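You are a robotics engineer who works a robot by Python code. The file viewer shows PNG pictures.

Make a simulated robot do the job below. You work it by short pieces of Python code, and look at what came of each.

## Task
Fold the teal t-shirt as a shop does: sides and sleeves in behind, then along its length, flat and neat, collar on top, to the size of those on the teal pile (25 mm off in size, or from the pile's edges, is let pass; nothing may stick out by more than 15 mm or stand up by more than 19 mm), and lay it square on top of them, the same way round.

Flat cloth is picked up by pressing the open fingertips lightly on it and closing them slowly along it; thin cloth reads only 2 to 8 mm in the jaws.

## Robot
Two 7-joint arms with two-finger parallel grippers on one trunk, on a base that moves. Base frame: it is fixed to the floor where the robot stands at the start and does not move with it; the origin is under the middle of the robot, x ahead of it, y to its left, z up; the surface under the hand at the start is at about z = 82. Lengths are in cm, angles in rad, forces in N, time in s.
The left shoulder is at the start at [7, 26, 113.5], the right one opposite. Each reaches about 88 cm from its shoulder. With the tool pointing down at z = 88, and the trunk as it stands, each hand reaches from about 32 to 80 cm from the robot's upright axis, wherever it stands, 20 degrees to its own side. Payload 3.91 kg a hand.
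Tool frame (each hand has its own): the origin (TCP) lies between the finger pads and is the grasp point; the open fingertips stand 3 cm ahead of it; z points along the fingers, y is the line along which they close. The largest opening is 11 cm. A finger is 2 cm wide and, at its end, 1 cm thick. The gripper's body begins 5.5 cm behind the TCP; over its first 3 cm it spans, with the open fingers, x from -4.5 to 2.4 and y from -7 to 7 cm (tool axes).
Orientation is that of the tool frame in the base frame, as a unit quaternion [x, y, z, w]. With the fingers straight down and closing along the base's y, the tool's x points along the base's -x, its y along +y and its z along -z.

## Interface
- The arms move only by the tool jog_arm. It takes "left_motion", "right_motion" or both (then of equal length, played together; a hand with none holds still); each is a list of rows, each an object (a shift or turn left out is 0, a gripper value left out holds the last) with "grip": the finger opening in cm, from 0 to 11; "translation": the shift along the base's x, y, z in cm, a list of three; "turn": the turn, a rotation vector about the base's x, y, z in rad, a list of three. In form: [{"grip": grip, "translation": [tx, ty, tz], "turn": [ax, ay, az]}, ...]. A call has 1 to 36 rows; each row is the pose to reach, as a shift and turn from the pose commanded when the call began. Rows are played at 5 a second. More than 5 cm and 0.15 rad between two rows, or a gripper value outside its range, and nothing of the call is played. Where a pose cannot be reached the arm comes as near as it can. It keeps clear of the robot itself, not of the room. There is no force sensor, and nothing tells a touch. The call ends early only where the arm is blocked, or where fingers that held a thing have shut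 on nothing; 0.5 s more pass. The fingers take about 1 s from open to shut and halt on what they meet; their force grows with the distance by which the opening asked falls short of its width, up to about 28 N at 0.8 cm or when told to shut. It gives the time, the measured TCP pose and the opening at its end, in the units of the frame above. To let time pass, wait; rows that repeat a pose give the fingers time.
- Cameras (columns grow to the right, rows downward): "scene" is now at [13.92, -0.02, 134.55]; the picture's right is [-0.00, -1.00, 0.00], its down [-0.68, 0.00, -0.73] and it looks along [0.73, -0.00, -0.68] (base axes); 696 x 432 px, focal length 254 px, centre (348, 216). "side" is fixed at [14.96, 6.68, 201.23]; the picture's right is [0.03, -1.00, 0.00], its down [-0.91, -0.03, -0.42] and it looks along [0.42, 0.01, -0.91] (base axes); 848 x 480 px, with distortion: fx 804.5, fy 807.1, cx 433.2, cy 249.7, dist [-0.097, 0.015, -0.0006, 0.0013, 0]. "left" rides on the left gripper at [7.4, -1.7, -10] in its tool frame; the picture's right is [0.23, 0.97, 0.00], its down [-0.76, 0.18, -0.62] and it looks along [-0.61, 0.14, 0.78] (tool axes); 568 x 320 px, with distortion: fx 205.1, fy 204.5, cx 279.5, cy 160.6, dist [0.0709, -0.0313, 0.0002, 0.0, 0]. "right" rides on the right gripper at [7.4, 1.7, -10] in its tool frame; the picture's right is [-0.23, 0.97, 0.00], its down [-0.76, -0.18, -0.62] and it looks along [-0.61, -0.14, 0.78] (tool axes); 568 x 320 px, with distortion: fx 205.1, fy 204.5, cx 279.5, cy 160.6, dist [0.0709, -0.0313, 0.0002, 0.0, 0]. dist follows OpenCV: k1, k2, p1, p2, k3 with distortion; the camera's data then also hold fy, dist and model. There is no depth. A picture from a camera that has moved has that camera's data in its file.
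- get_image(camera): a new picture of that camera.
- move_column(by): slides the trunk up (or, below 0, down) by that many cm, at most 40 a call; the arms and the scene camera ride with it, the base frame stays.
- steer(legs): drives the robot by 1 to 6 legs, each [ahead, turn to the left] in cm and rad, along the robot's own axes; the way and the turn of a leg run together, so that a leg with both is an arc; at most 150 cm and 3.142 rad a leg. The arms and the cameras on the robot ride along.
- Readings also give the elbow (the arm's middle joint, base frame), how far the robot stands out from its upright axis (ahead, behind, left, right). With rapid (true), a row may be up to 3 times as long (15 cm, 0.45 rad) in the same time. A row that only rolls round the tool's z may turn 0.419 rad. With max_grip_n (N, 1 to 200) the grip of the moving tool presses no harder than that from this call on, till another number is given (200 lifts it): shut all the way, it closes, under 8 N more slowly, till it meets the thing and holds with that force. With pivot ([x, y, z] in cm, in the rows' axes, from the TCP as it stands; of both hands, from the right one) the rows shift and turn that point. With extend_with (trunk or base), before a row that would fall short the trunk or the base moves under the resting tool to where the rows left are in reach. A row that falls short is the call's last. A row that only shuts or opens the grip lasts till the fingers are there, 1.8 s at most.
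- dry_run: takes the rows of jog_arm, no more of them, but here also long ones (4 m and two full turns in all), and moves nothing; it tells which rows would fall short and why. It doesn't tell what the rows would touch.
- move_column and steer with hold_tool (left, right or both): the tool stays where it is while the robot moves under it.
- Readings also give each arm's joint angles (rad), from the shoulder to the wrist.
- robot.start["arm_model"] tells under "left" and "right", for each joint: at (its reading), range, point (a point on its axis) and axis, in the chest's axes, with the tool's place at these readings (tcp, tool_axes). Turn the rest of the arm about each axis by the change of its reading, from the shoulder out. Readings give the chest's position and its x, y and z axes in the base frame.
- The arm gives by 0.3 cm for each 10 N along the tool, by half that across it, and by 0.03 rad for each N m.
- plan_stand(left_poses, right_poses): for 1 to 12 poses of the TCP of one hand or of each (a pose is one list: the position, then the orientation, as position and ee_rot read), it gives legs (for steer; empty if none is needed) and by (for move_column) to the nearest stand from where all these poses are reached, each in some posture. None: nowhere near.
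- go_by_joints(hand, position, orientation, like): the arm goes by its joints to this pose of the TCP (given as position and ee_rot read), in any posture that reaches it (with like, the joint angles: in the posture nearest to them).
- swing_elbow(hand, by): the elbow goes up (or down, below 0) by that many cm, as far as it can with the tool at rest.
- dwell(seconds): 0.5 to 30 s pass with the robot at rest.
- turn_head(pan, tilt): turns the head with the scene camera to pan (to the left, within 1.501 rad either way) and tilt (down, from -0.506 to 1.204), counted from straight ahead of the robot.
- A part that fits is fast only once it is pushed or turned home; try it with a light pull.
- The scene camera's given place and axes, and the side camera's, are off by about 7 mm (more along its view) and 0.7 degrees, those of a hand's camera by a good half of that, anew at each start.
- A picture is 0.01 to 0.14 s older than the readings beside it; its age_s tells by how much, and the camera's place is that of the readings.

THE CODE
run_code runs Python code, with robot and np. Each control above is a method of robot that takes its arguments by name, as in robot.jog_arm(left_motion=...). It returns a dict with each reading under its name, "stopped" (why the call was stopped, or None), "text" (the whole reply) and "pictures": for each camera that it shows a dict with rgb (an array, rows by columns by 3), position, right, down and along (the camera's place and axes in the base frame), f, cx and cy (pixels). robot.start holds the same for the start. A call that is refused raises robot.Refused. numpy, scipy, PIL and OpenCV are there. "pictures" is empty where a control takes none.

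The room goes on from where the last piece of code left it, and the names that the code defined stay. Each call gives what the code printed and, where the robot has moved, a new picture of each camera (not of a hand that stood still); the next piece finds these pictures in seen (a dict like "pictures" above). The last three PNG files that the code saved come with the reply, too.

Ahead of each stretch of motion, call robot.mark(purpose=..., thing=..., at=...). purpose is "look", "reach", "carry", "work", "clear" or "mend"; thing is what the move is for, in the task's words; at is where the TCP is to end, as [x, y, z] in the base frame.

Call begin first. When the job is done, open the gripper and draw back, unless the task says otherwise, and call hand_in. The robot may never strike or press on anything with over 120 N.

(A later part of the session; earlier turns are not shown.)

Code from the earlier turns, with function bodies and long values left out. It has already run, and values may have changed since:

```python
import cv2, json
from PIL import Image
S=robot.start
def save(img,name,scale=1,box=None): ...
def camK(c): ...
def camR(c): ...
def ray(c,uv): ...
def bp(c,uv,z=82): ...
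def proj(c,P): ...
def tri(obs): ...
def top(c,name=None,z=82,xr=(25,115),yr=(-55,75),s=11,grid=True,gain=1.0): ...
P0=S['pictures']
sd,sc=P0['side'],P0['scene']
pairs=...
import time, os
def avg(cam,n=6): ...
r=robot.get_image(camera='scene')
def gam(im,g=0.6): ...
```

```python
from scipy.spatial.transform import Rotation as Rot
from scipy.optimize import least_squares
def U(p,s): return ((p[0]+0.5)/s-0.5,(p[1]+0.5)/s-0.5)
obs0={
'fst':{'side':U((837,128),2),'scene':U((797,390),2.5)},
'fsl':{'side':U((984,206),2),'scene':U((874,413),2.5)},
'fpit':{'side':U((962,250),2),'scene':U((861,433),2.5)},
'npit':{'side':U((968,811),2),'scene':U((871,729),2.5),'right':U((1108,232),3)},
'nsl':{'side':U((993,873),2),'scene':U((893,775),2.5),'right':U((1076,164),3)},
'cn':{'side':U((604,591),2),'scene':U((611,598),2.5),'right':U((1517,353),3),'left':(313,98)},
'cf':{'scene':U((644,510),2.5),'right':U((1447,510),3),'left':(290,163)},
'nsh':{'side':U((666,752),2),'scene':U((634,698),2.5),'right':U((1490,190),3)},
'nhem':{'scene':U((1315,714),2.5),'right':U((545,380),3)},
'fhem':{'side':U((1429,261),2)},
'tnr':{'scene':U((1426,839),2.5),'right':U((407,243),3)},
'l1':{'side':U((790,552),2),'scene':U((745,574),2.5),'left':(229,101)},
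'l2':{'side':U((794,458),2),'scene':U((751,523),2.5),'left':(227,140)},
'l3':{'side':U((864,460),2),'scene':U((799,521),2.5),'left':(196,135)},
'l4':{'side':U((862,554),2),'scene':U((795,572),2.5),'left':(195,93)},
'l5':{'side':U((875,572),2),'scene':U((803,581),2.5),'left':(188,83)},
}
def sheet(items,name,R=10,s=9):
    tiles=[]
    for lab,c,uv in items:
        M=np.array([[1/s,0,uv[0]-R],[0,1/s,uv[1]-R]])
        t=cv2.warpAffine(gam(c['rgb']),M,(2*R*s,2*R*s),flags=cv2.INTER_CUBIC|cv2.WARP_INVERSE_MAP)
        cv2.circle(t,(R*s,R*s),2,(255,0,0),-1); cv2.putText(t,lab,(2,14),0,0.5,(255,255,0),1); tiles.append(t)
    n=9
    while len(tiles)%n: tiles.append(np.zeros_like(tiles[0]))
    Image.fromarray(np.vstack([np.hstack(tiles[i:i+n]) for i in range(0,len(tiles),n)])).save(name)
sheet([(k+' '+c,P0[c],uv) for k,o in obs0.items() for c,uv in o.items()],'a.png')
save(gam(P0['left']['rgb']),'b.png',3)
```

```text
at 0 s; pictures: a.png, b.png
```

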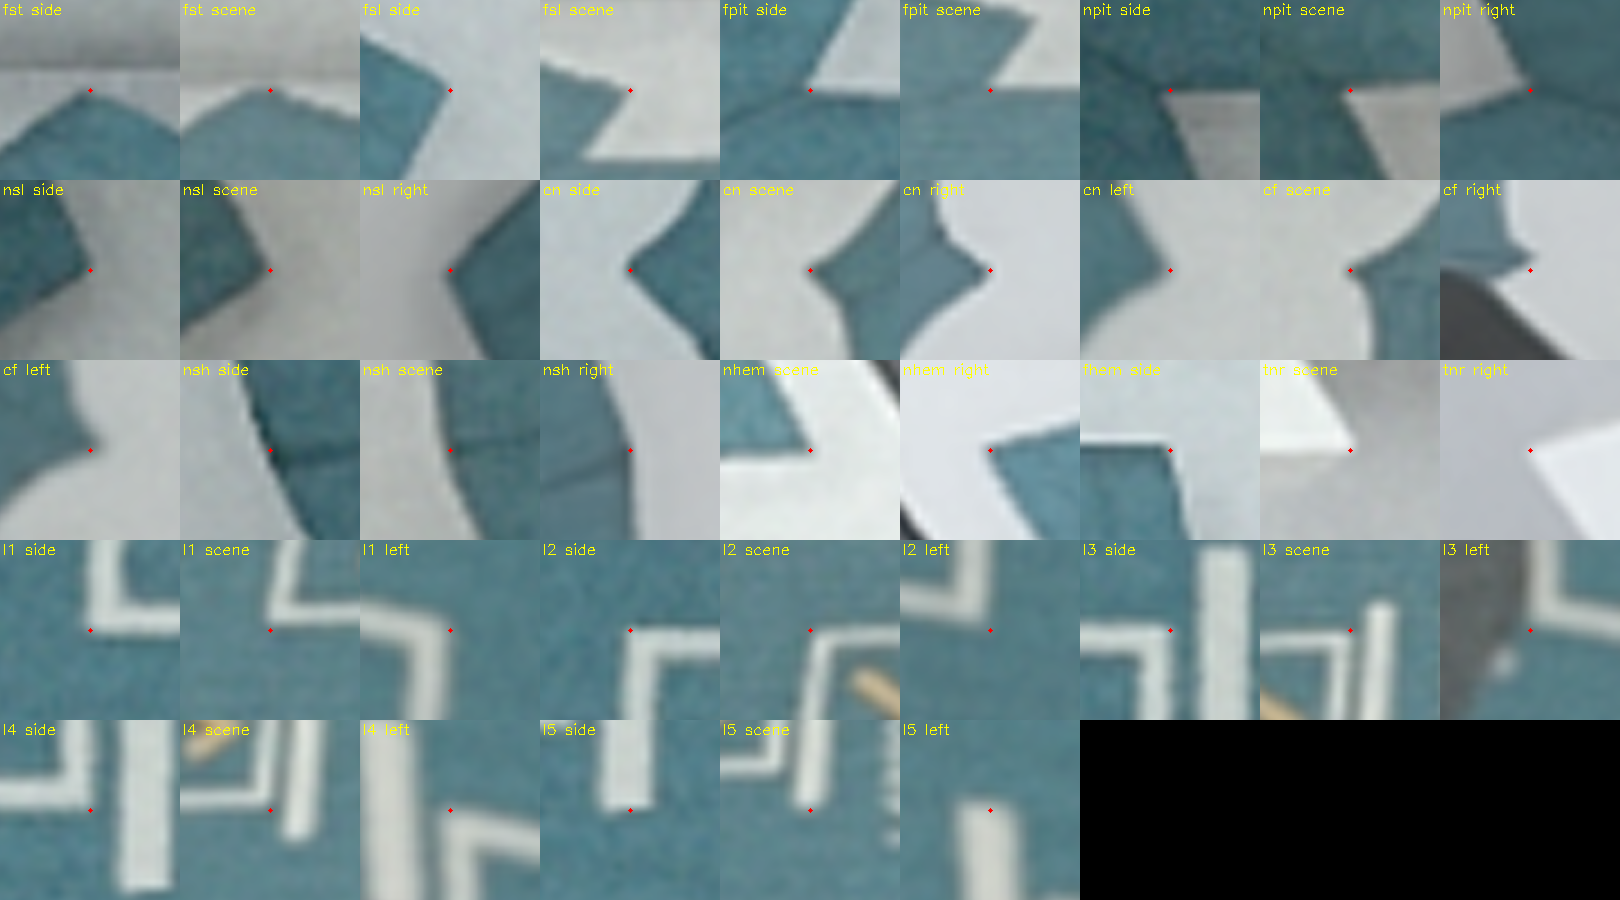

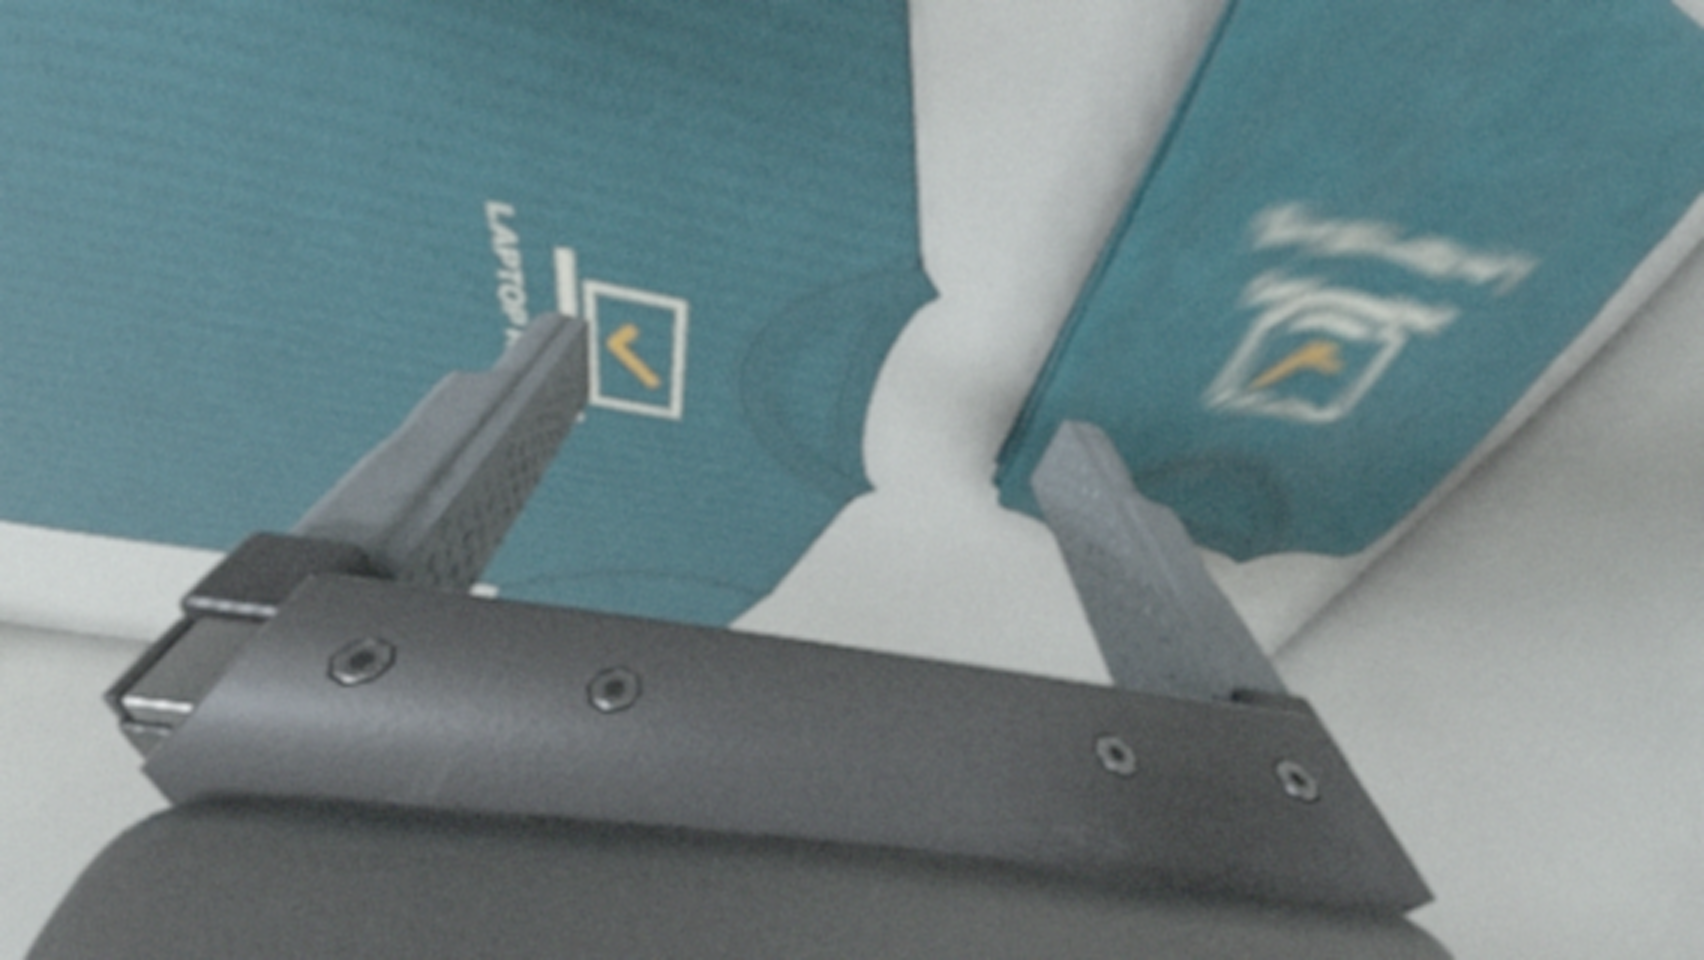

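```python
def adj(k,c,d): obs0[k][c]=(obs0[k][c][0]+d[0]/9,obs0[k][c][1]+d[1]/9)
adj('npit','side',(-6,2));adj('npit','scene',(-10,0));adj('nsl','right',(-5,0));adj('cn','side',(-4,0));adj('cn','scene',(-3,0));adj('cn','right',(3,0));adj('cn','left',(3,0))
adj('cf','scene',(-3,0));adj('cf','right',(8,-11));adj('cf','left',(17,-3));adj('nsh','side',(5,12));adj('nsh','right',(0,8));adj('nhem','scene',(4,5));adj('fhem','side',(0,-6));adj('tnr','scene',(10,-2))
adj('l1','side',(-3,2));adj('l1','scene',(-3,-5));adj('l1','left',(0,-5));adj('l2','left',(-7,-6));adj('l2','scene',(3,0));adj('l3','side',(0,-5));adj('l3','left',(0,-13));adj('l4','left',(-7,0));adj('l5','left',(-3,-7));adj('fsl','scene',(-2,2));adj('fpit','side',(-3,2));adj('fpit','scene',(-3,0))
COR={k:np.zeros(6) for k in ['side','scene','left','right']}
def fix(c,name,cor=None):
    p=COR[name] if cor is None else cor
    R=camR(c); u,_,vt=np.linalg.svd(R); R=u@vt
    d=dict(c); d['position']=np.array(c['position'])+p[:3]@R
    R2=Rot.from_rotvec(p[3:]).as_matrix()@R
    d['right'],d['down'],d['along']=R2
    return d
names=['side','scene','left','right']
OBS=[(k,c,P0[c],uv) for k,o in obs0.items() for c,uv in o.items()]
def BA(OBS,extra=[],zprior=(82,0.6),free=()):
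    keys=sorted({o[0] for o in OBS})
    x0=[0]*24+[82.2]
    for k in keys:
        o=[o for o in OBS if o[0]==k][0]; x0+=list(bp(o[2],[o[3]],82)[0])
    def res(x):
        r=[]
        for i,n in enumerate(names):
            s=1 if i<2 else 0.55
            r+=list(x[6*i:6*i+3]/(np.array([.45,.45,.7])*s))+list(x[6*i+3:6*i+6]/(0.008*s))
        r.append((x[24]-zprior[0])/zprior[1])
        for j,k in enumerate(keys):
            r.append(0 if k in free else (x[25+3*j+2]-x[24]+(0.2 if k[0]=='t' else 0))/0.02)
        for k,n,c,uv in OBS:
            i=names.index(n); j=keys.index(k)
            r+=list((proj(fix(c,n,x[6*i:6*i+6]),x[25+3*j:28+3*j])[0]-uv)/0.5)
        for P,n,c,uv,sg in extra:
            i=names.index(n); r+=list((proj(fix(c,n,x[6*i:6*i+6]),P)[0]-uv)/sg)
        return np.array(r)
    s=least_squares(res,np.array(x0,float)); x=s.x
    cov=np.linalg.inv(s.jac.T@s.jac)
    for i,n in enumerate(names): COR[n]=x[6*i:6*i+6]; print(n,x[6*i:6*i+3],np.degrees(x[6*i+3:6*i+6]))
    print('z',x[24],'+-',cov[24,24]**.5,'cost',s.cost,len(s.fun))
    return {k:x[25+3*j:28+3*j] for j,k in enumerate(keys)},s
PT,s_=BA(OBS)
for k,v in PT.items(): print(k,v)
AM=S['arm_model']
def fk(h,q,chest=None):
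    m=AM[h]; pts=np.array(m['point']+[m['tcp']],float); ax=np.array(m['axis'],float); ax/=np.linalg.norm(ax,axis=1)[:,None]; T=np.array(m['tool_axes'],float)
    for i in range(7):
        R=Rot.from_rotvec(ax[i]*(q[i]-m['at'][i])).as_matrix()
        pts[i+1:]=(pts[i+1:]-pts[i])@R.T+pts[i]; ax[i+1:]=ax[i+1:]@R.T; T=T@R.T
    return pts,T.T
def dry(**k):
    try:
        r=robot.dry_run(**k); print(r['text'])
    except robot.Refused as e: print('refused',e)
L=np.array(S['left_position']);Rr=np.array(S['right_position'])
def row(p0,p,turn,g=6): return {'grip':g,'translation':list(map(float,np.array(p)-p0)),'turn':list(map(float,turn))}
dry(left_motion=[row(L,(56,23,85.2),(0,0,-1.57)),row(L,(64,23,114),(0,0,-1.57)),row(L,(38,23,86),(0,0,-1.57)),row(L,(68,23,86),(0,0,-1.57))],
    right_motion=[row(Rr,(56,-39,85.2),(0,0,1.57)),row(Rr,(64,-39,114),(0,0,1.57)),row(Rr,(38,-39,86),(0,0,1.57)),row(Rr,(68,-39,86),(0,0,1.57))])
dry(left_motion=[row(L,(56,23,85.2),(0,0,1.57)),row(L,(64,23,114),(0,0,1.57)),row(L,(38,23,86),(0,0,1.57)),row(L,(68,23,86),(0,0,1.57))],
    right_motion=[row(Rr,(56,-39,85.2),(0,0,-1.57)),row(Rr,(64,-39,114),(0,0,-1.57)),row(Rr,(38,-39,86),(0,0,-1.57)),row(Rr,(68,-39,86),(0,0,-1.57))])
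```

```text
side [-0.09 -0.07  0.52] [0.05 0.21 0.23]
scene [-0.02 -0.04 -0.26] [-0.21  0.49 -0.29]
left [ 0.15 -0.19  0.33] [-0.1  -0.19  0.09]
right [-0.15  0.22 -0.28] [ 0.22  0.23 -0.36]
z 82.10481235353068 +- 0.3626840343823626 cost 19.426306028584705 125
cf [76.85 30.03 82.1 ]
cn [61.59 29.78 82.1 ]
fhem [ 95.65 -39.68  82.1 ]
fpit [94.74  1.83 82.1 ]
fsl [99.6  -0.14 82.11]
fst [107.69  13.23  82.1 ]
l1 [65.52 15.19 82.1 ]
l2 [73.97 15.32 82.11]
l3 [74.08  9.47 82.11]
l4 [65.61  9.31 82.1 ]
l5 [64.05  8.25 82.1 ]
nhem [ 46.23 -41.15  82.1 ]
npit [45.06  0.68 82.11]
nsh [48.5  23.49 82.11]
nsl [40.48 -1.4  82.1 ]
tnr [ 35.04 -44.55  81.9 ]
left hand would fall short: row 2 (row 2: joint 3, 5 at its end (1 is at the shoulder); short by 0.3 cm and 0.0 rad; another posture of the arm reaches the last pose; with extend_with the robot looks for a place from which the rows are in reach)
right hand would fall short: row 1, 2, 3, 4 (row 1: joint 3, 7 at its end (1 is at the shoulder); short by 39.2 cm and 1.449 rad; another posture of the arm reaches the last pose; with extend_with the robot looks for a place from which the rows are in reach)
left hand would fall short: row 1, 2, 3, 4 (row 1: joint 5, 7 at its end (1 is at the shoulder); short by 17.4 cm and 1.169 rad; another posture of the arm reaches the last pose; with extend_with the robot looks for a place from which the rows are in reach)
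right hand would fall short: row 2 (row 2: joint 3, 5 at its end (1 is at the shoulder); short by 3.4 cm and 0.0 rad; another posture of the arm reaches the last pose; with extend_with the robot looks for a place from which the rows are in reach)
at 0 s; pictures: scene, side
```

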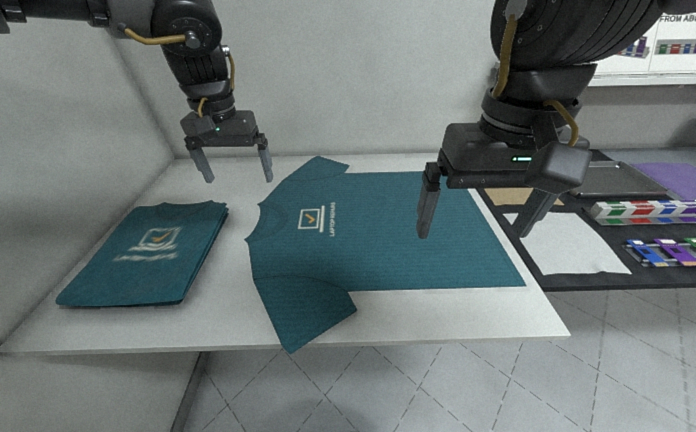

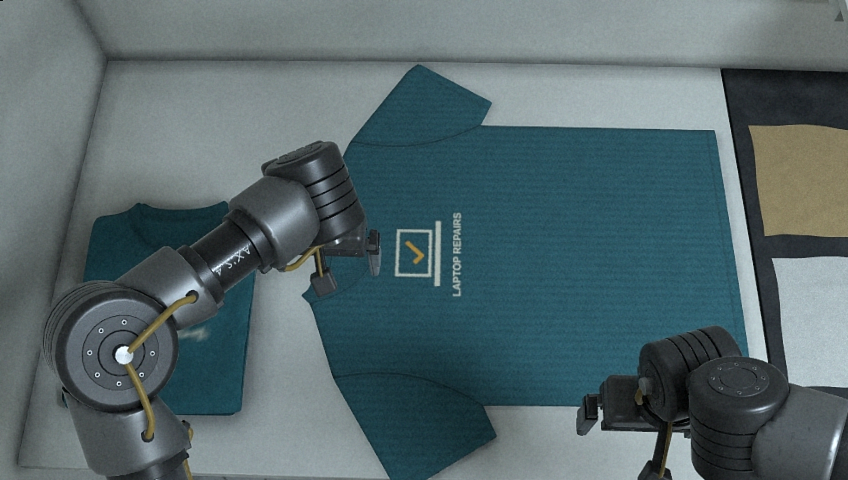

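```python
F={k:fix(P0[k],k) for k in names}
def Z(p,s,o): return ((p[0]+0.5)/s-0.5+o[0],(p[1]+0.5)/s-0.5+o[1])
sA=lambda p:Z(p,7,(45,185)); sB=lambda p:Z(p,4,(40,180))
pp={'collarL':[('scene',sA((840,120))),('side',sB((398,90))),('left',U((1240,563),3))],
'collarR':[('scene',sA((1167,105))),('side',sB((738,84)))],
'shL':[('scene',sA((645,152))),('side',sB((226,154))),('left',U((1362,552),3))],
'shR':[('scene',sA((1268,127))),('left',U((1000,503),3)),('right',U((1603,485),3))],
'nearR':[('scene',sA((962,795))),('side',sB((803,922)))],
'tick':[('scene',sA((778,392))),('left',U((1322,345),3))],
'ticktip':[('scene',sA((880,326))),('left',U((1252,388),3))],
}
for k,o in pp.items(): print(k,tri([(F[c],uv) for c,uv in o]))
ims=[top(F[c],None,z=85.8,xr=(35,85),yr=(30,76),s=12,gain=1.6) for c in ['side','scene','left']]
Image.fromarray(np.hstack(ims)).save('a.png')
ims=[top(F[c],None,z=82,xr=(28,112),yr=(30,78),s=10,gain=1.4) for c in ['side','scene','left']]
Image.fromarray(np.hstack(ims)).save('b.png')
```

```text
collarL (array([76.29, 58.79, 83.76]), [array([ 0.6, -0.2]), array([-0.8,  0.9]), array([-0. ,  0.3])])
collarR (array([77.19, 44.3 , 83.75]), [array([ 0.3, -0.1]), array([-0.5,  0.3])])
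shL (array([72.32, 64.72, 85.19]), [array([-0.3,  0.1]), array([-0.1,  1. ]), array([-0.7,  0.8])])
shR (array([73.67, 37.93, 85.24]), [array([0.2, 0. ]), array([0.2, 0. ]), array([0.1, 0. ])])
nearR (array([42.13, 36.47, 84.63]), [array([ 0.2, -0.2]), array([-0.3,  0.3])])
tick (array([58.84, 51.48, 84.6 ]), [array([0.5, 0.1]), array([0.8, 0.2])])
ticktip (array([62.06, 49.17, 84.86]), [array([0.3, 0.1]), array([0.5, 0.1])])
at 0 s; pictures: a.png, b.png
```

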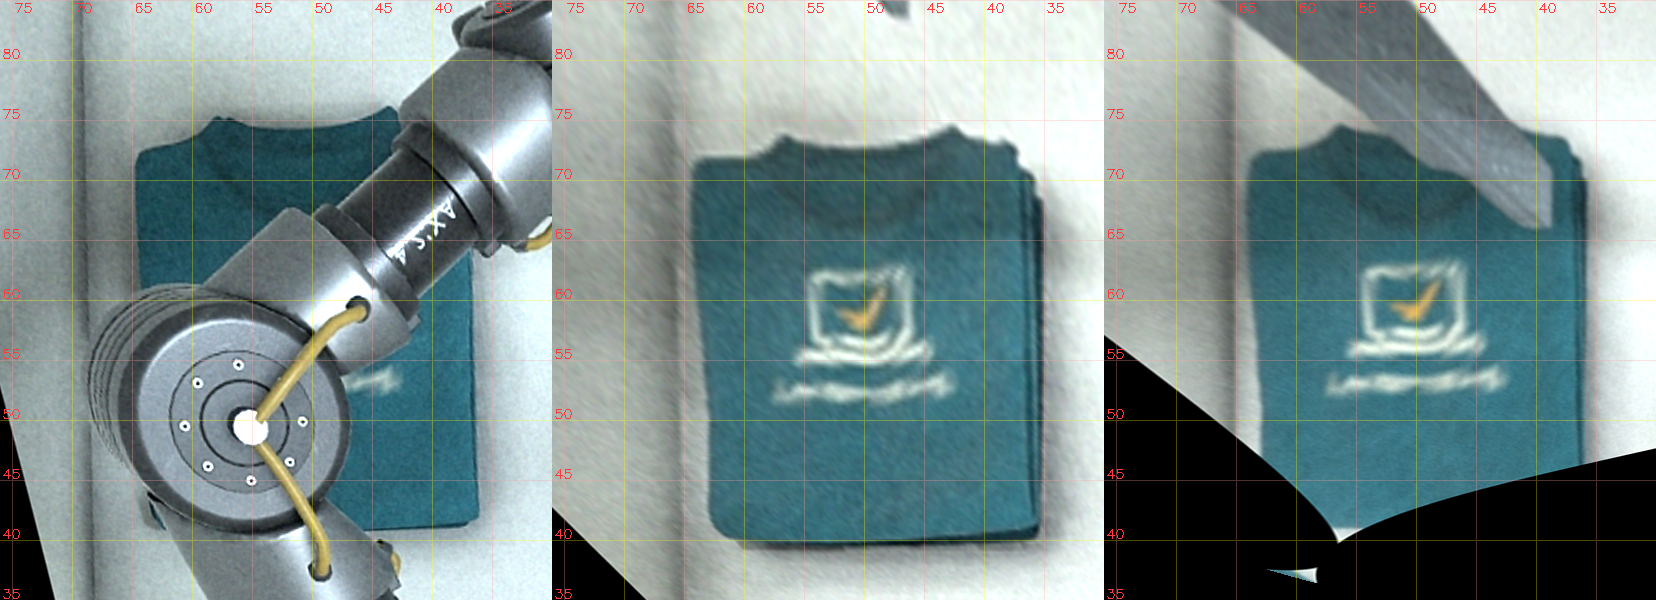

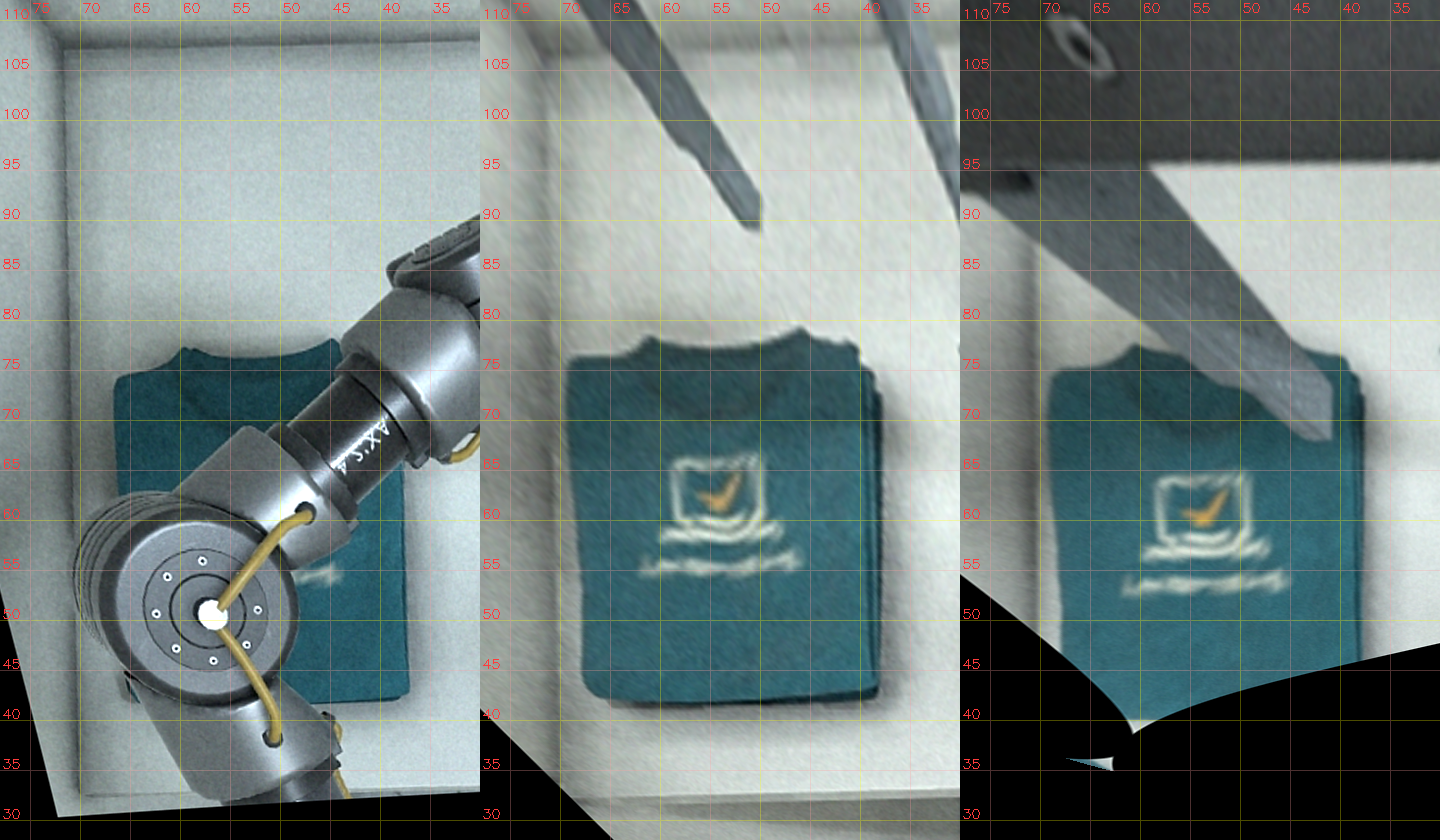

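```python
R0=Rot.from_quat([0,1,0,0])
def ori(yaw,tilt=0,roll=0):
    # yaw about z (deg); tilt>0: fingers point toward +x; roll>0: fingers point toward +y
    return Rot.from_euler('x',roll,degrees=True)*Rot.from_euler('y',-tilt,degrees=True)*Rot.from_euler('z',yaw,degrees=True)*R0
CMD={h:[np.array(S[h+'_position'],float),Rot.from_quat(S[h+'_ee_rot']),11.0] for h in ['left','right']}
def tip2tcp(p,R): return np.array(p,float)-3*R.apply([0,0,1])
def mkrows(h,poses,off=(0,0,0)):
    p0,R0_,_=CMD[h]; rows=[]
    for p,R,g in poses:
        rows.append({'grip':float(g),'translation':[float(v) for v in np.array(p)-p0-np.array(off)],'turn':[float(v) for v in (R*R0_.inv()).as_rotvec()]})
    return rows
def pose(tip,yaw,tilt=0,g=0,roll=0):
    R=ori(yaw,tilt,roll); return (tip2tcp(tip,R),R,g)
def dryp(Lp,Rp,off=(0,0,0)):
    k={}
    if Lp: k['left_motion']=mkrows('left',Lp,off)
    if Rp: k['right_motion']=mkrows('right',Rp,off)
    dry(**k)
seq=[(56,82,0),(62,96,12),(70,109,25),(56,95,30),(42,83,30),(55,90,10),(69,82,0),(60,98,0),(44,109,0),(56,95,-10),(69,83,-20)]
for off in [(0,0,0),(0,0,8),(0,0,14),(8,0,0),(8,0,8),(8,0,14)]:
    print(off)
    dryp([pose((x-.7,23,z),-89,t,5) for x,z,t in seq],[pose((x+.7,-38.7,z),-89,t,5) for x,z,t in seq],off)
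```

```text
(0, 0, 0)
left hand would fall short: row 5, 11 (row 5: joint 3, 4 at its end (1 is at the shoulder); short by 4.7 cm and 0.0 rad; the last pose is in reach with the trunk moved by -5.0 cm; with extend_with the robot looks for a place from which the rows are in reach)
right hand would fall short: row 11 (row 11: joint 3, 5 at its end (1 is at the shoulder); short by 11.6 cm and 0.122 rad; no clear posture reaches the last pose from here; it does with the base 10.0 cm ahead and 0.0 to the left; it does with the tool turned by [0.0, -0.524, 0.0] rad about the base axes; with extend_with the robot looks for a place from which the rows are in reach)
(0, 0, 8)
left hand would fall short: row 11 (row 11: joint 3 at its end (1 is at the shoulder); short by 7.7 cm and 0.087 rad; the last pose is in reach with the trunk moved by -15.0 cm; with extend_with the robot looks for a place from which the rows are in reach)
right hand would fall short: row 11 (row 11: joint 3 at its end (1 is at the shoulder); short by 10.7 cm and 0.122 rad; no clear posture reaches the last pose from here; it does with the base 10.0 cm ahead and 0.0 to the left; it does with the tool turned by [0.0, -0.524, 0.0] rad about the base axes; with extend_with the robot looks for a place from which the rows are in reach)
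(0, 0, 14)
left hand would fall short: row 11 (row 11: joint 3 at its end (1 is at the shoulder); short by 8.1 cm and 0.087 rad; the last pose is in reach with the trunk moved by -20.0 cm; with extend_with the robot looks for a place from which the rows are in reach)
right hand would fall short: row 7, 11 (row 7: joint 3 at its end (1 is at the shoulder); short by 1.2 cm and 0.017 rad; no clear posture reaches the last pose from here; it does with the base 10.0 cm ahead and 0.0 to the left and the trunk moved by -15.0; with extend_with the robot looks for a place from which the rows are in reach)
(8, 0, 0)
left hand would fall short: row 5, 6 (row 5: joint 3, 4 at its end (1 is at the shoulder); short by 16.9 cm and 0.0 rad; another posture of the arm reaches the last pose; with extend_with the robot looks for a place from which the rows are in reach)
right hand would fall short: row 5, 6, 11 (row 5: joint 3, 4 at its end (1 is at the shoulder); short by 11.4 cm and 0.0 rad; the last pose is in reach with the trunk moved by 5.0 cm; with extend_with the robot looks for a place from which the rows are in reach)
(8, 0, 8)
left hand would fall short: row 5, 6 (row 5: joint 3, 4 at its end (1 is at the shoulder); short by 14.8 cm and 0.0 rad; another posture of the arm reaches the last pose; with extend_with the robot looks for a place from which the rows are in reach)
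right hand would fall short: row 11 (row 11: joint 3 at its end (1 is at the shoulder); short by 3.0 cm and 0.035 rad; another posture of the arm reaches the last pose; with extend_with the robot looks for a place from which the rows are in reach)
(8, 0, 14)
left hand would fall short: row 5, 11 (row 5: joint 3, 4, 5 at its end (1 is at the shoulder); short by 6.9 cm and 0.0 rad; another posture of the arm reaches the last pose; with extend_with the robot looks for a place from which the rows are in reach)
right hand would fall short: row 11 (row 11: joint 3 at its end (1 is at the shoulder); short by 3.6 cm and 0.035 rad; another posture of the arm reaches the last pose; with extend_with the robot looks for a place from which the rows are in reach)
at 0 s; pictures: scene, side
```

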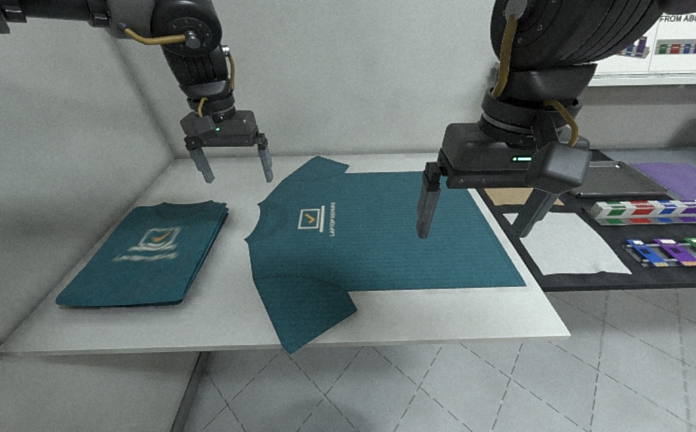

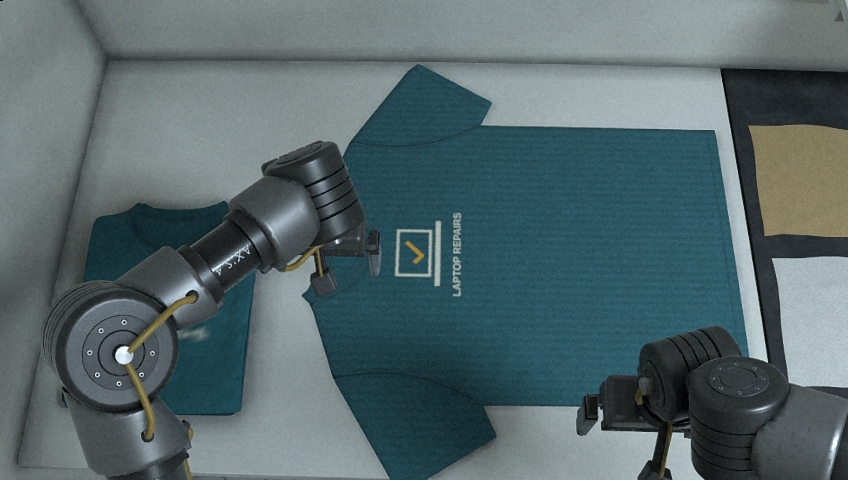

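```python
from scipy.spatial.transform import Slerp
from scipy.interpolate import PchipInterpolator, CubicSpline
LOG=[]
def cur(h): return (CMD[h][0].copy(),CMD[h][1],CMD[h][2])
def spl(keys,n,ease=True,ts=None):
    # keys: poses incl. the start; returns n poses along a smooth path
    P=np.array([k[0] for k in keys]); G=np.array([k[2] for k in keys])
    if ts is None:
        d=[np.linalg.norm(P[i+1]-P[i])+10*(keys[i+1][1]*keys[i][1].inv()).magnitude()+1e-3 for i in range(len(keys)-1)]
        ts=np.r_[0,np.cumsum(d)]
    ts=np.array(ts,float)/ts[-1]
    s=np.arange(1,n+1)/n
    if ease: s=0.35*s+0.65*(0.5-0.5*np.cos(np.pi*s))
    s=np.clip(s,0,1)
    pp=PchipInterpolator(ts,P)(s); rr=Slerp(ts,Rot.concatenate([k[1] for k in keys]))(s); gg=np.interp(s,ts,G)
    return [(pp[i],rr[i],gg[i]) for i in range(n)]
def report(r):
    print('t',r['t'],'stopped',r['stopped'])
    for h in ['left','right']:
        p=np.array(r[h+'_position']); R=Rot.from_quat(r[h+'_ee_rot'])
        print(h,'tcp',p,'tip',p+3*R.apply([0,0,1]),'err',p-CMD[h][0],'rot',np.degrees((R*CMD[h][1].inv()).as_rotvec()),'g',r[h+'_grip_width'],'q',r[h+'_joint angles'],'elbow',r[h+'_elbow'])
    print('base',r['robot x, y, heading'],'chest',r['chest position'],'out',r['stands out'])
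def go(Lp=None,Rp=None,check=True,quiet=False,**kw):
    k={}
    if Lp: k['left_motion']=mkrows('left',Lp)
    if Rp: k['right_motion']=mkrows('right',Rp)
    if check:
        t=robot.dry_run(**k)['text']
        if 'short' in t: print('DRY:',t); raise RuntimeError('dry run short')
    r=robot.jog_arm(**k,**kw)
    if Lp: CMD['left']=list(Lp[-1])
    if Rp: CMD['right']=list(Rp[-1])
    LOG.append(r)
    if not quiet or r['stopped']: report(r)
    if r['stopped']: print(r['text'])
    return r
H=(PT['nhem']+PT['fhem'])/2; Cm=(PT['cn']+PT['cf'])/2
a_=(Cm-H); a_[2]=0; print(np.linalg.norm(a_)); a_/=np.linalg.norm(a_); n_=np.array([a_[1],-a_[0],0]); th=np.degrees(np.arctan2(n_[1],n_[0])); print(H,th)
for k in PT: print(k,round((PT[k]-H)@n_,2),round((PT[k]-H)@a_,2))
pL=H+63.7*a_-14*n_; pR=H+2.1*a_-14*n_; print(pL,pR)
YW=-90+th
Lp=spl([cur('left'),pose((pL[0],pL[1],90),YW,0,5.5),pose((pL[0],pL[1],84.5),YW,0,5.0)],18,ts=[0,.8,1])
Rp=spl([cur('right'),pose((pR[0]-1,pR[1]+1,91),YW,0,5.5),pose((pR[0],pR[1],84.5),YW,0,5.0)],18,ts=[0,.8,1])
robot.mark(purpose='reach',thing='teal t-shirt, near side at shoulder and hem',at=[float(v) for v in Lp[-1][0]])
r=go(Lp,Rp)
```

```text
70.34493300292398
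[ 70.94 -40.42  82.1 ] 1.4021623048780956
cf 7.63 70.28
cn -7.63 70.4
fhem 24.72 0.13
fpit 24.83 41.65
fsl 29.63 39.57
fst 38.05 52.73
l1 -4.06 55.73
l2 4.39 55.64
l3 4.36 49.79
l4 -4.11 49.84
l5 -5.69 48.82
nhem -24.72 -0.13
npit -24.87 41.72
nsh -20.86 64.43
nsl -29.49 39.75
tnr -35.99 -3.26
[55.38 22.92 82.1 ] [ 56.89 -38.66  82.1 ]
t 4.3 stopped None
left tcp [55.39 22.85 87.48] tip [55.37 22.86 84.48] err [ 0.01 -0.07 -0.02] rot [0.16 0.33 0.06] g 5.0 q [1.918, 0.421, -2.19, 1.676, -1.075, 0.269, 1.25] elbow [41.1, 39.2, 123.9]
right tcp [ 56.92 -38.71  87.49] tip [ 56.92 -38.71  84.49] err [ 0.03 -0.05 -0.01] rot [0.   0.   0.06] g 5.0 q [1.913, 0.698, -2.22, 1.515, -1.159, 0.283, -2.374] elbow [36.5, -48.4, 122.0]
base [0.1, -0.28, -0.002] chest [0.02, -0.0, 113.53] out [63.0, 28.0, 47.0, 57.0]
at 4 s; pictures: scene, right, left, side
```

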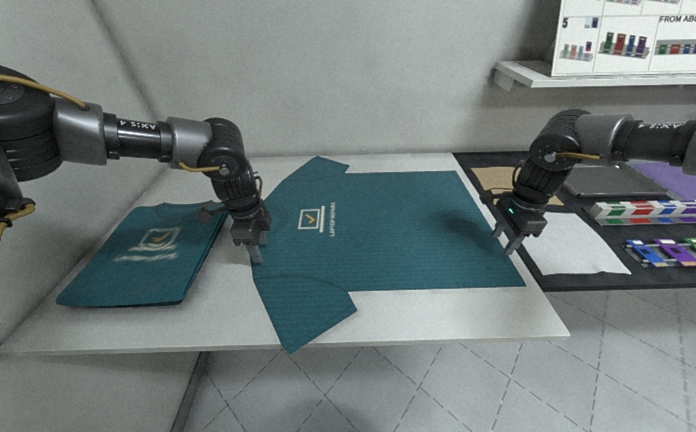

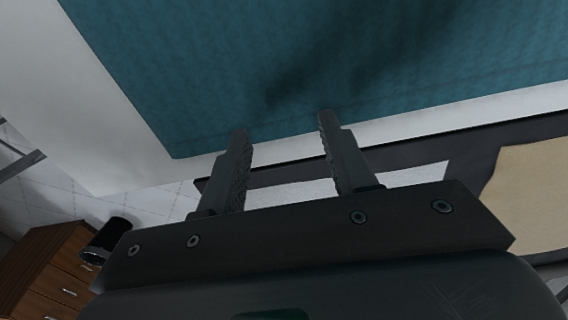

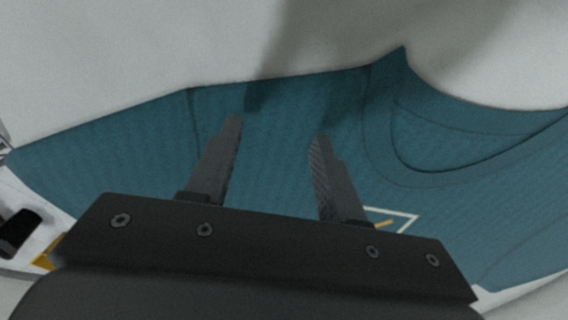

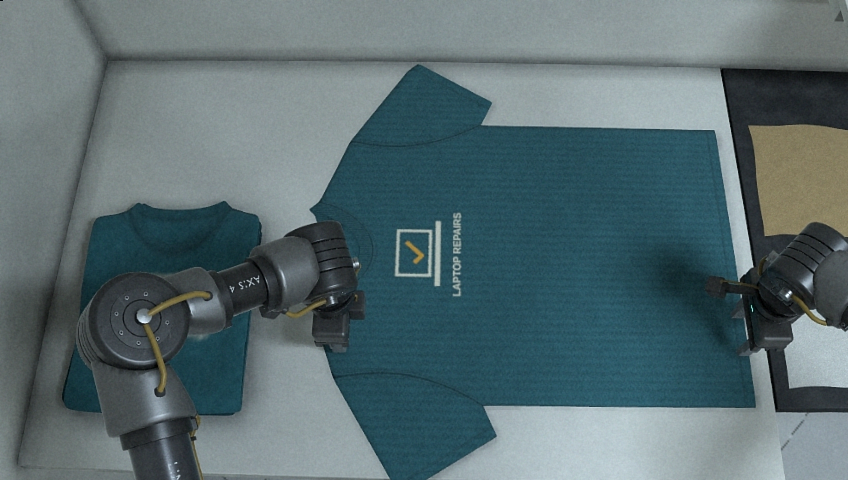

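```python
P1=dict(seen)
save(gam(P1['left']['rgb']),'a.png',3); save(gam(P1['right']['rgb']),'b.png',3)
items=[]
for k,c in [('cn','left'),('nsh','left'),('nhem','right'),('tnr','right'),('cf','side'),('nhem','side'),('fhem','scene'),('l2','left'),('l3','left')]:
    uv=proj(fix(P1[c],c),PT[k])[0]; print(k,c,uv); items.append((k+' '+c,P1[c],uv))
sheet(items,'c.png')
```

```text
cn left [403.3   41.29]
nsh left [188.67  85.91]
nhem right [177.17 156.1 ]
tnr right [ 99.79 195.35]
cf side [309.63 210.13]
nhem side [758.21 405.83]
fhem scene [454.5  170.42]
l2 left [421.23 213.68]
l3 left [391.91 240.89]
at 4 s; pictures: a.png, b.png, c.png
```

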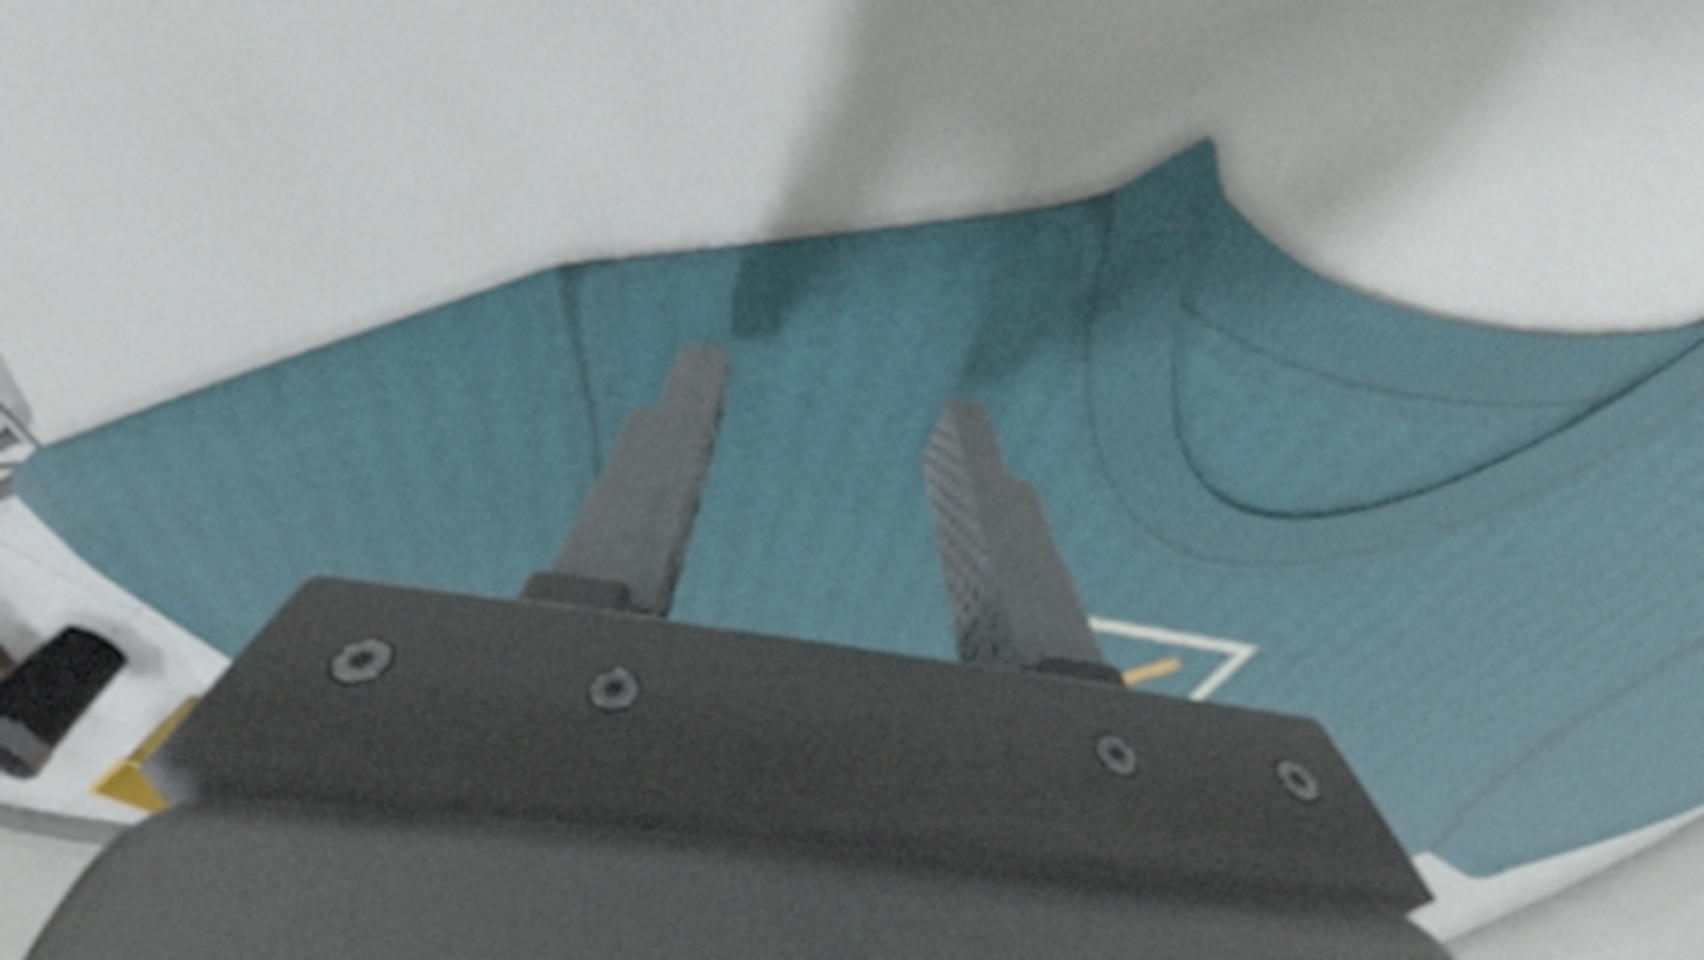

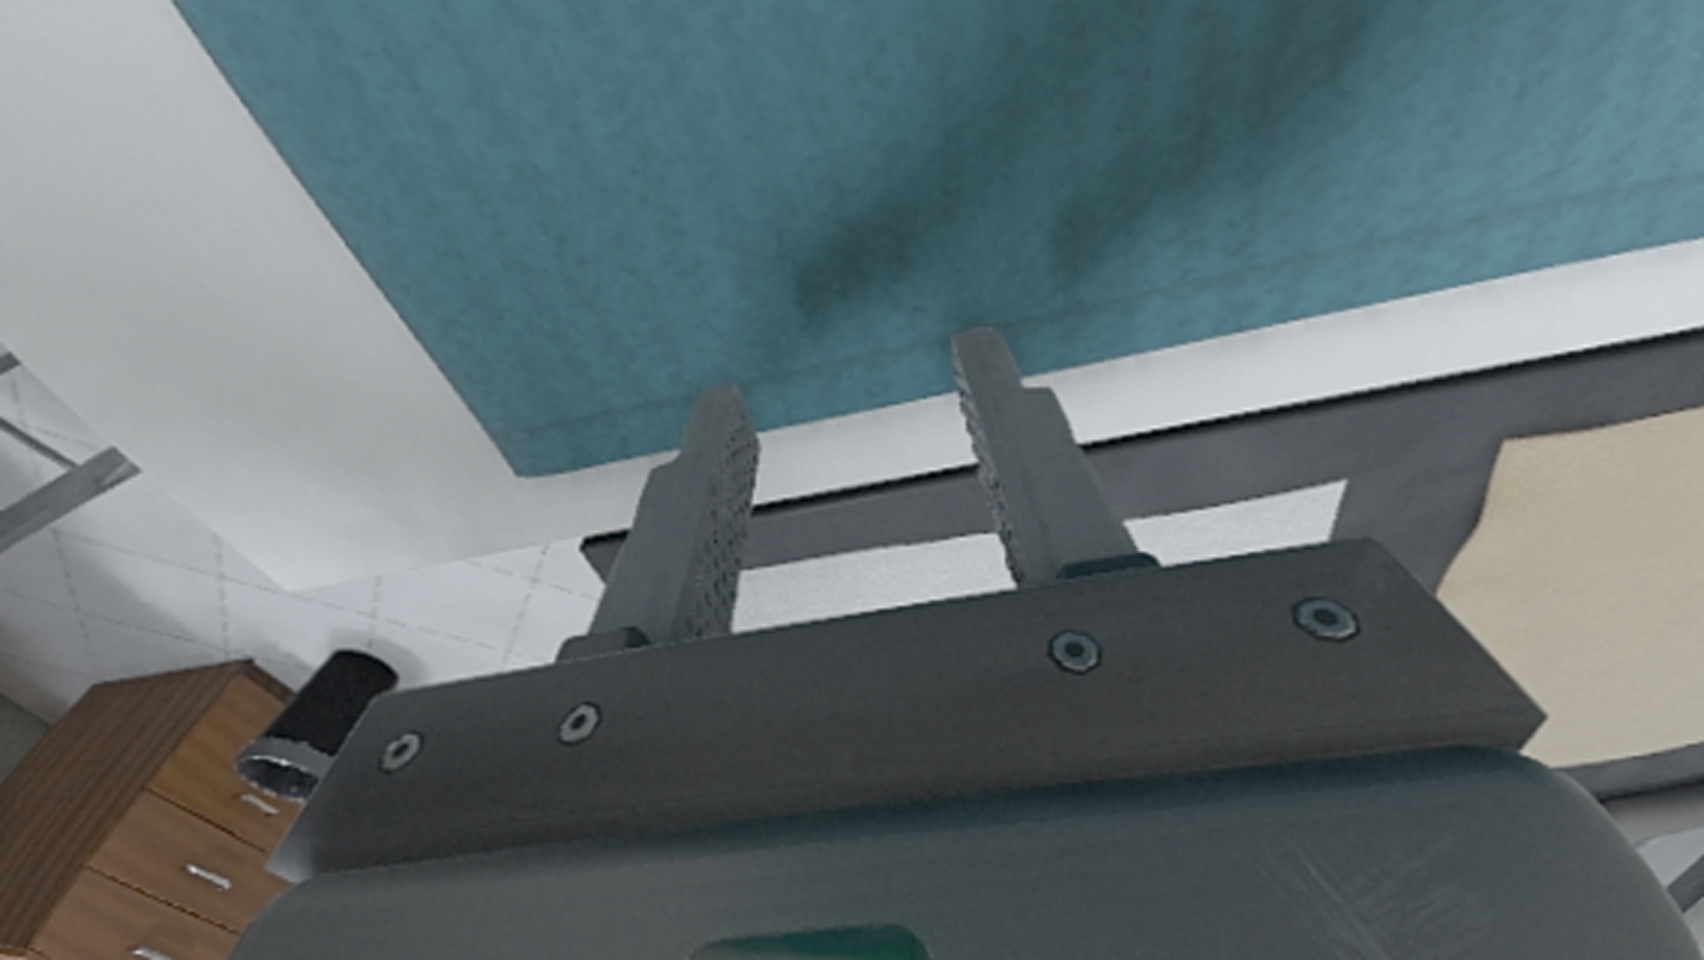

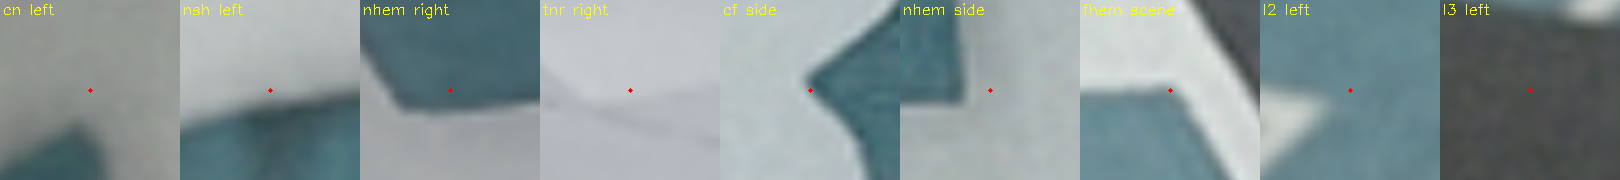

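```python
offs=[(-7,30),(-5,14),(-48,22),(-42,14),(-6,-9),(-25,12),(4,-2),(-16,11)]
for (lab,c,uv),d in zip(items,offs):
    k,n=lab.split(); OBS.append((k,n,c,(uv[0]+d[0]/9,uv[1]+d[1]/9)))
OBS.append(('fsl','left',P1['left'],U((1478,879),3)))
PT,s_=BA(OBS[:-1])
for k,v in PT.items(): print(k,v)
def tool2w(r,h,p): return np.array(r[h+'_position'])+Rot.from_quat(r[h+'_ee_rot']).apply(p)
ims=[]
for h in ['left','right']:
    c=fix(P1[h],h); im=cv2.resize(gam(c['rgb']),None,fx=5,fy=5,interpolation=cv2.INTER_CUBIC)
    for x in (1,-1):
        for y in (-3.5,-2.5,2.5,3.5):
            uv=(proj(c,tool2w(r,h,[x,y,3]))[0]+.5)*5-.5; cv2.circle(im,tuple(int(v) for v in uv),3,(255,0,0),-1)
    ims.append(im[450:900,1000:1800])
Image.fromarray(np.hstack(ims)).save('a.png')
```

```text
side [-0.38 -0.24  0.19] [0.14 0.05 0.19]
scene [ 0.07  0.14 -0.35] [-0.34  0.52 -0.5 ]
left [ 0.07 -0.23  0.14] [-0.03 -0.25  0.11]
right [-0.19  0.01 -0.38] [ 0.29  0.2  -0.59]
z 82.28684754552772 +- 0.19900096414486948 cost 24.655347469431376 141
cf [76.86 30.03 82.28]
cn [61.52 29.73 82.29]
fhem [ 95.49 -39.87  82.29]
fpit [94.61  1.71 82.29]
fsl [99.46 -0.27 82.29]
fst [107.56  13.09  82.29]
l1 [65.41 15.13 82.29]
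l2 [73.83 15.23 82.29]
l3 [73.97  9.4  82.29]
l4 [65.49  9.25 82.29]
l5 [63.94  8.19 82.29]
nhem [ 45.84 -40.88  82.29]
npit [44.89  0.67 82.29]
nsh [48.39 23.48 82.29]
nsl [40.31 -1.4  82.29]
tnr [ 34.74 -44.2   82.09]
at 4 s; pictures: a.png
```

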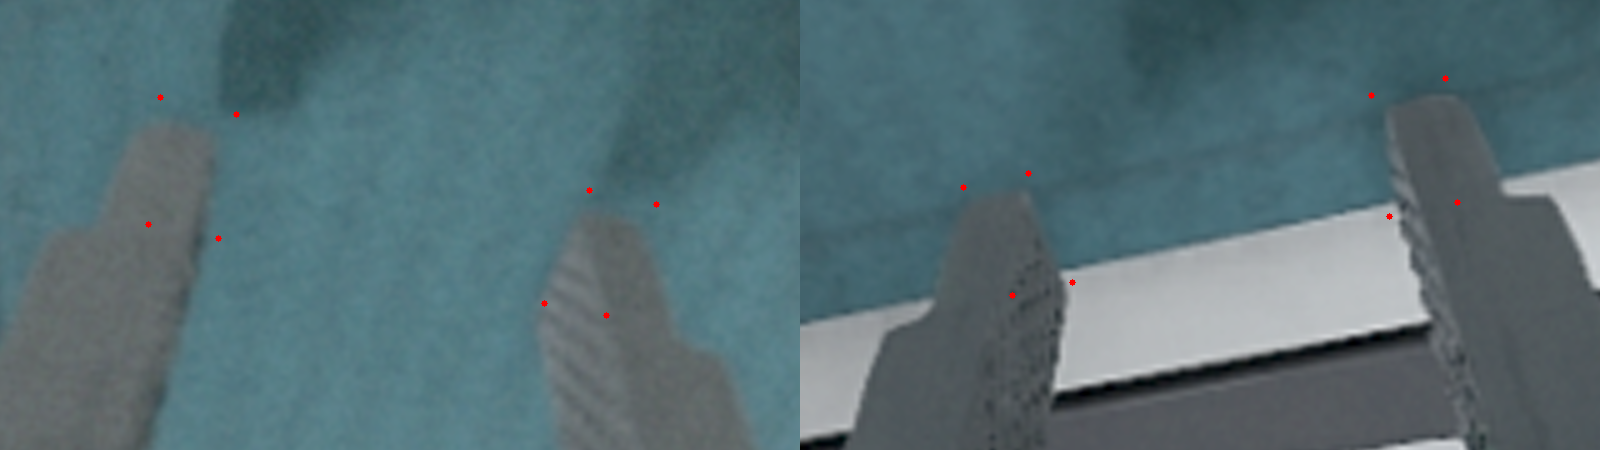

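```python
pL=np.array([55.3,22.9,0]); pR=np.array([56.65,-38.5,0])
def at(p,z,dx=0,dy=0): return (p[0]+dx,p[1]+dy,z)
Lp=[pose(at(pL,z),YW,0,5.0) for z in (83.8,83.0,82.5,82.2,82.05)]
Rp=[pose(at(pR,z),YW,0,5.0) for z in (83.8,83.0,82.5,82.2,82.05)]
robot.mark(purpose='reach',thing='teal t-shirt, near side at shoulder and hem',at=[float(v) for v in Lp[-1][0]])
r=go(Lp,Rp)
def hands(name='a.png',s=3,box=(130,20,440,220),P=None):
    P=P or seen
    x0,y0,x1,y1=box
    Image.fromarray(np.hstack([cv2.resize(gam(P[h]['rgb'][y0:y1,x0:x1]),None,fx=s,fy=s,interpolation=cv2.INTER_CUBIC) for h in ['left','right']])).save(name)
def snap(cams=('left','right')): return {c:robot.get_image(camera=c)['pictures'][c] for c in cams}
hands(P=snap())
```

```text
t 5.6 stopped None
left tcp [55.31 22.84 85.25] tip [55.31 22.85 82.25] err [ 0.01 -0.06  0.2 ] rot [0.24 0.08 0.22] g 5.0 q [1.871, 0.419, -2.196, 1.663, -1.054, 0.229, 1.244] elbow [41.6, 39.1, 122.3]
right tcp [ 56.67 -38.54  85.25] tip [ 56.68 -38.54  82.25] err [ 0.02 -0.04  0.2 ] rot [ 0.   -0.16  0.06] g 5.0 q [1.866, 0.698, -2.22, 1.515, -1.126, 0.248, -2.365] elbow [36.8, -48.5, 120.6]
base [0.1, -0.28, -0.002] chest [-0.06, 0.01, 113.54] out [62.0, 28.0, 47.0, 57.0]
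at 6 s; pictures: scene, right, left, side, a.png
```

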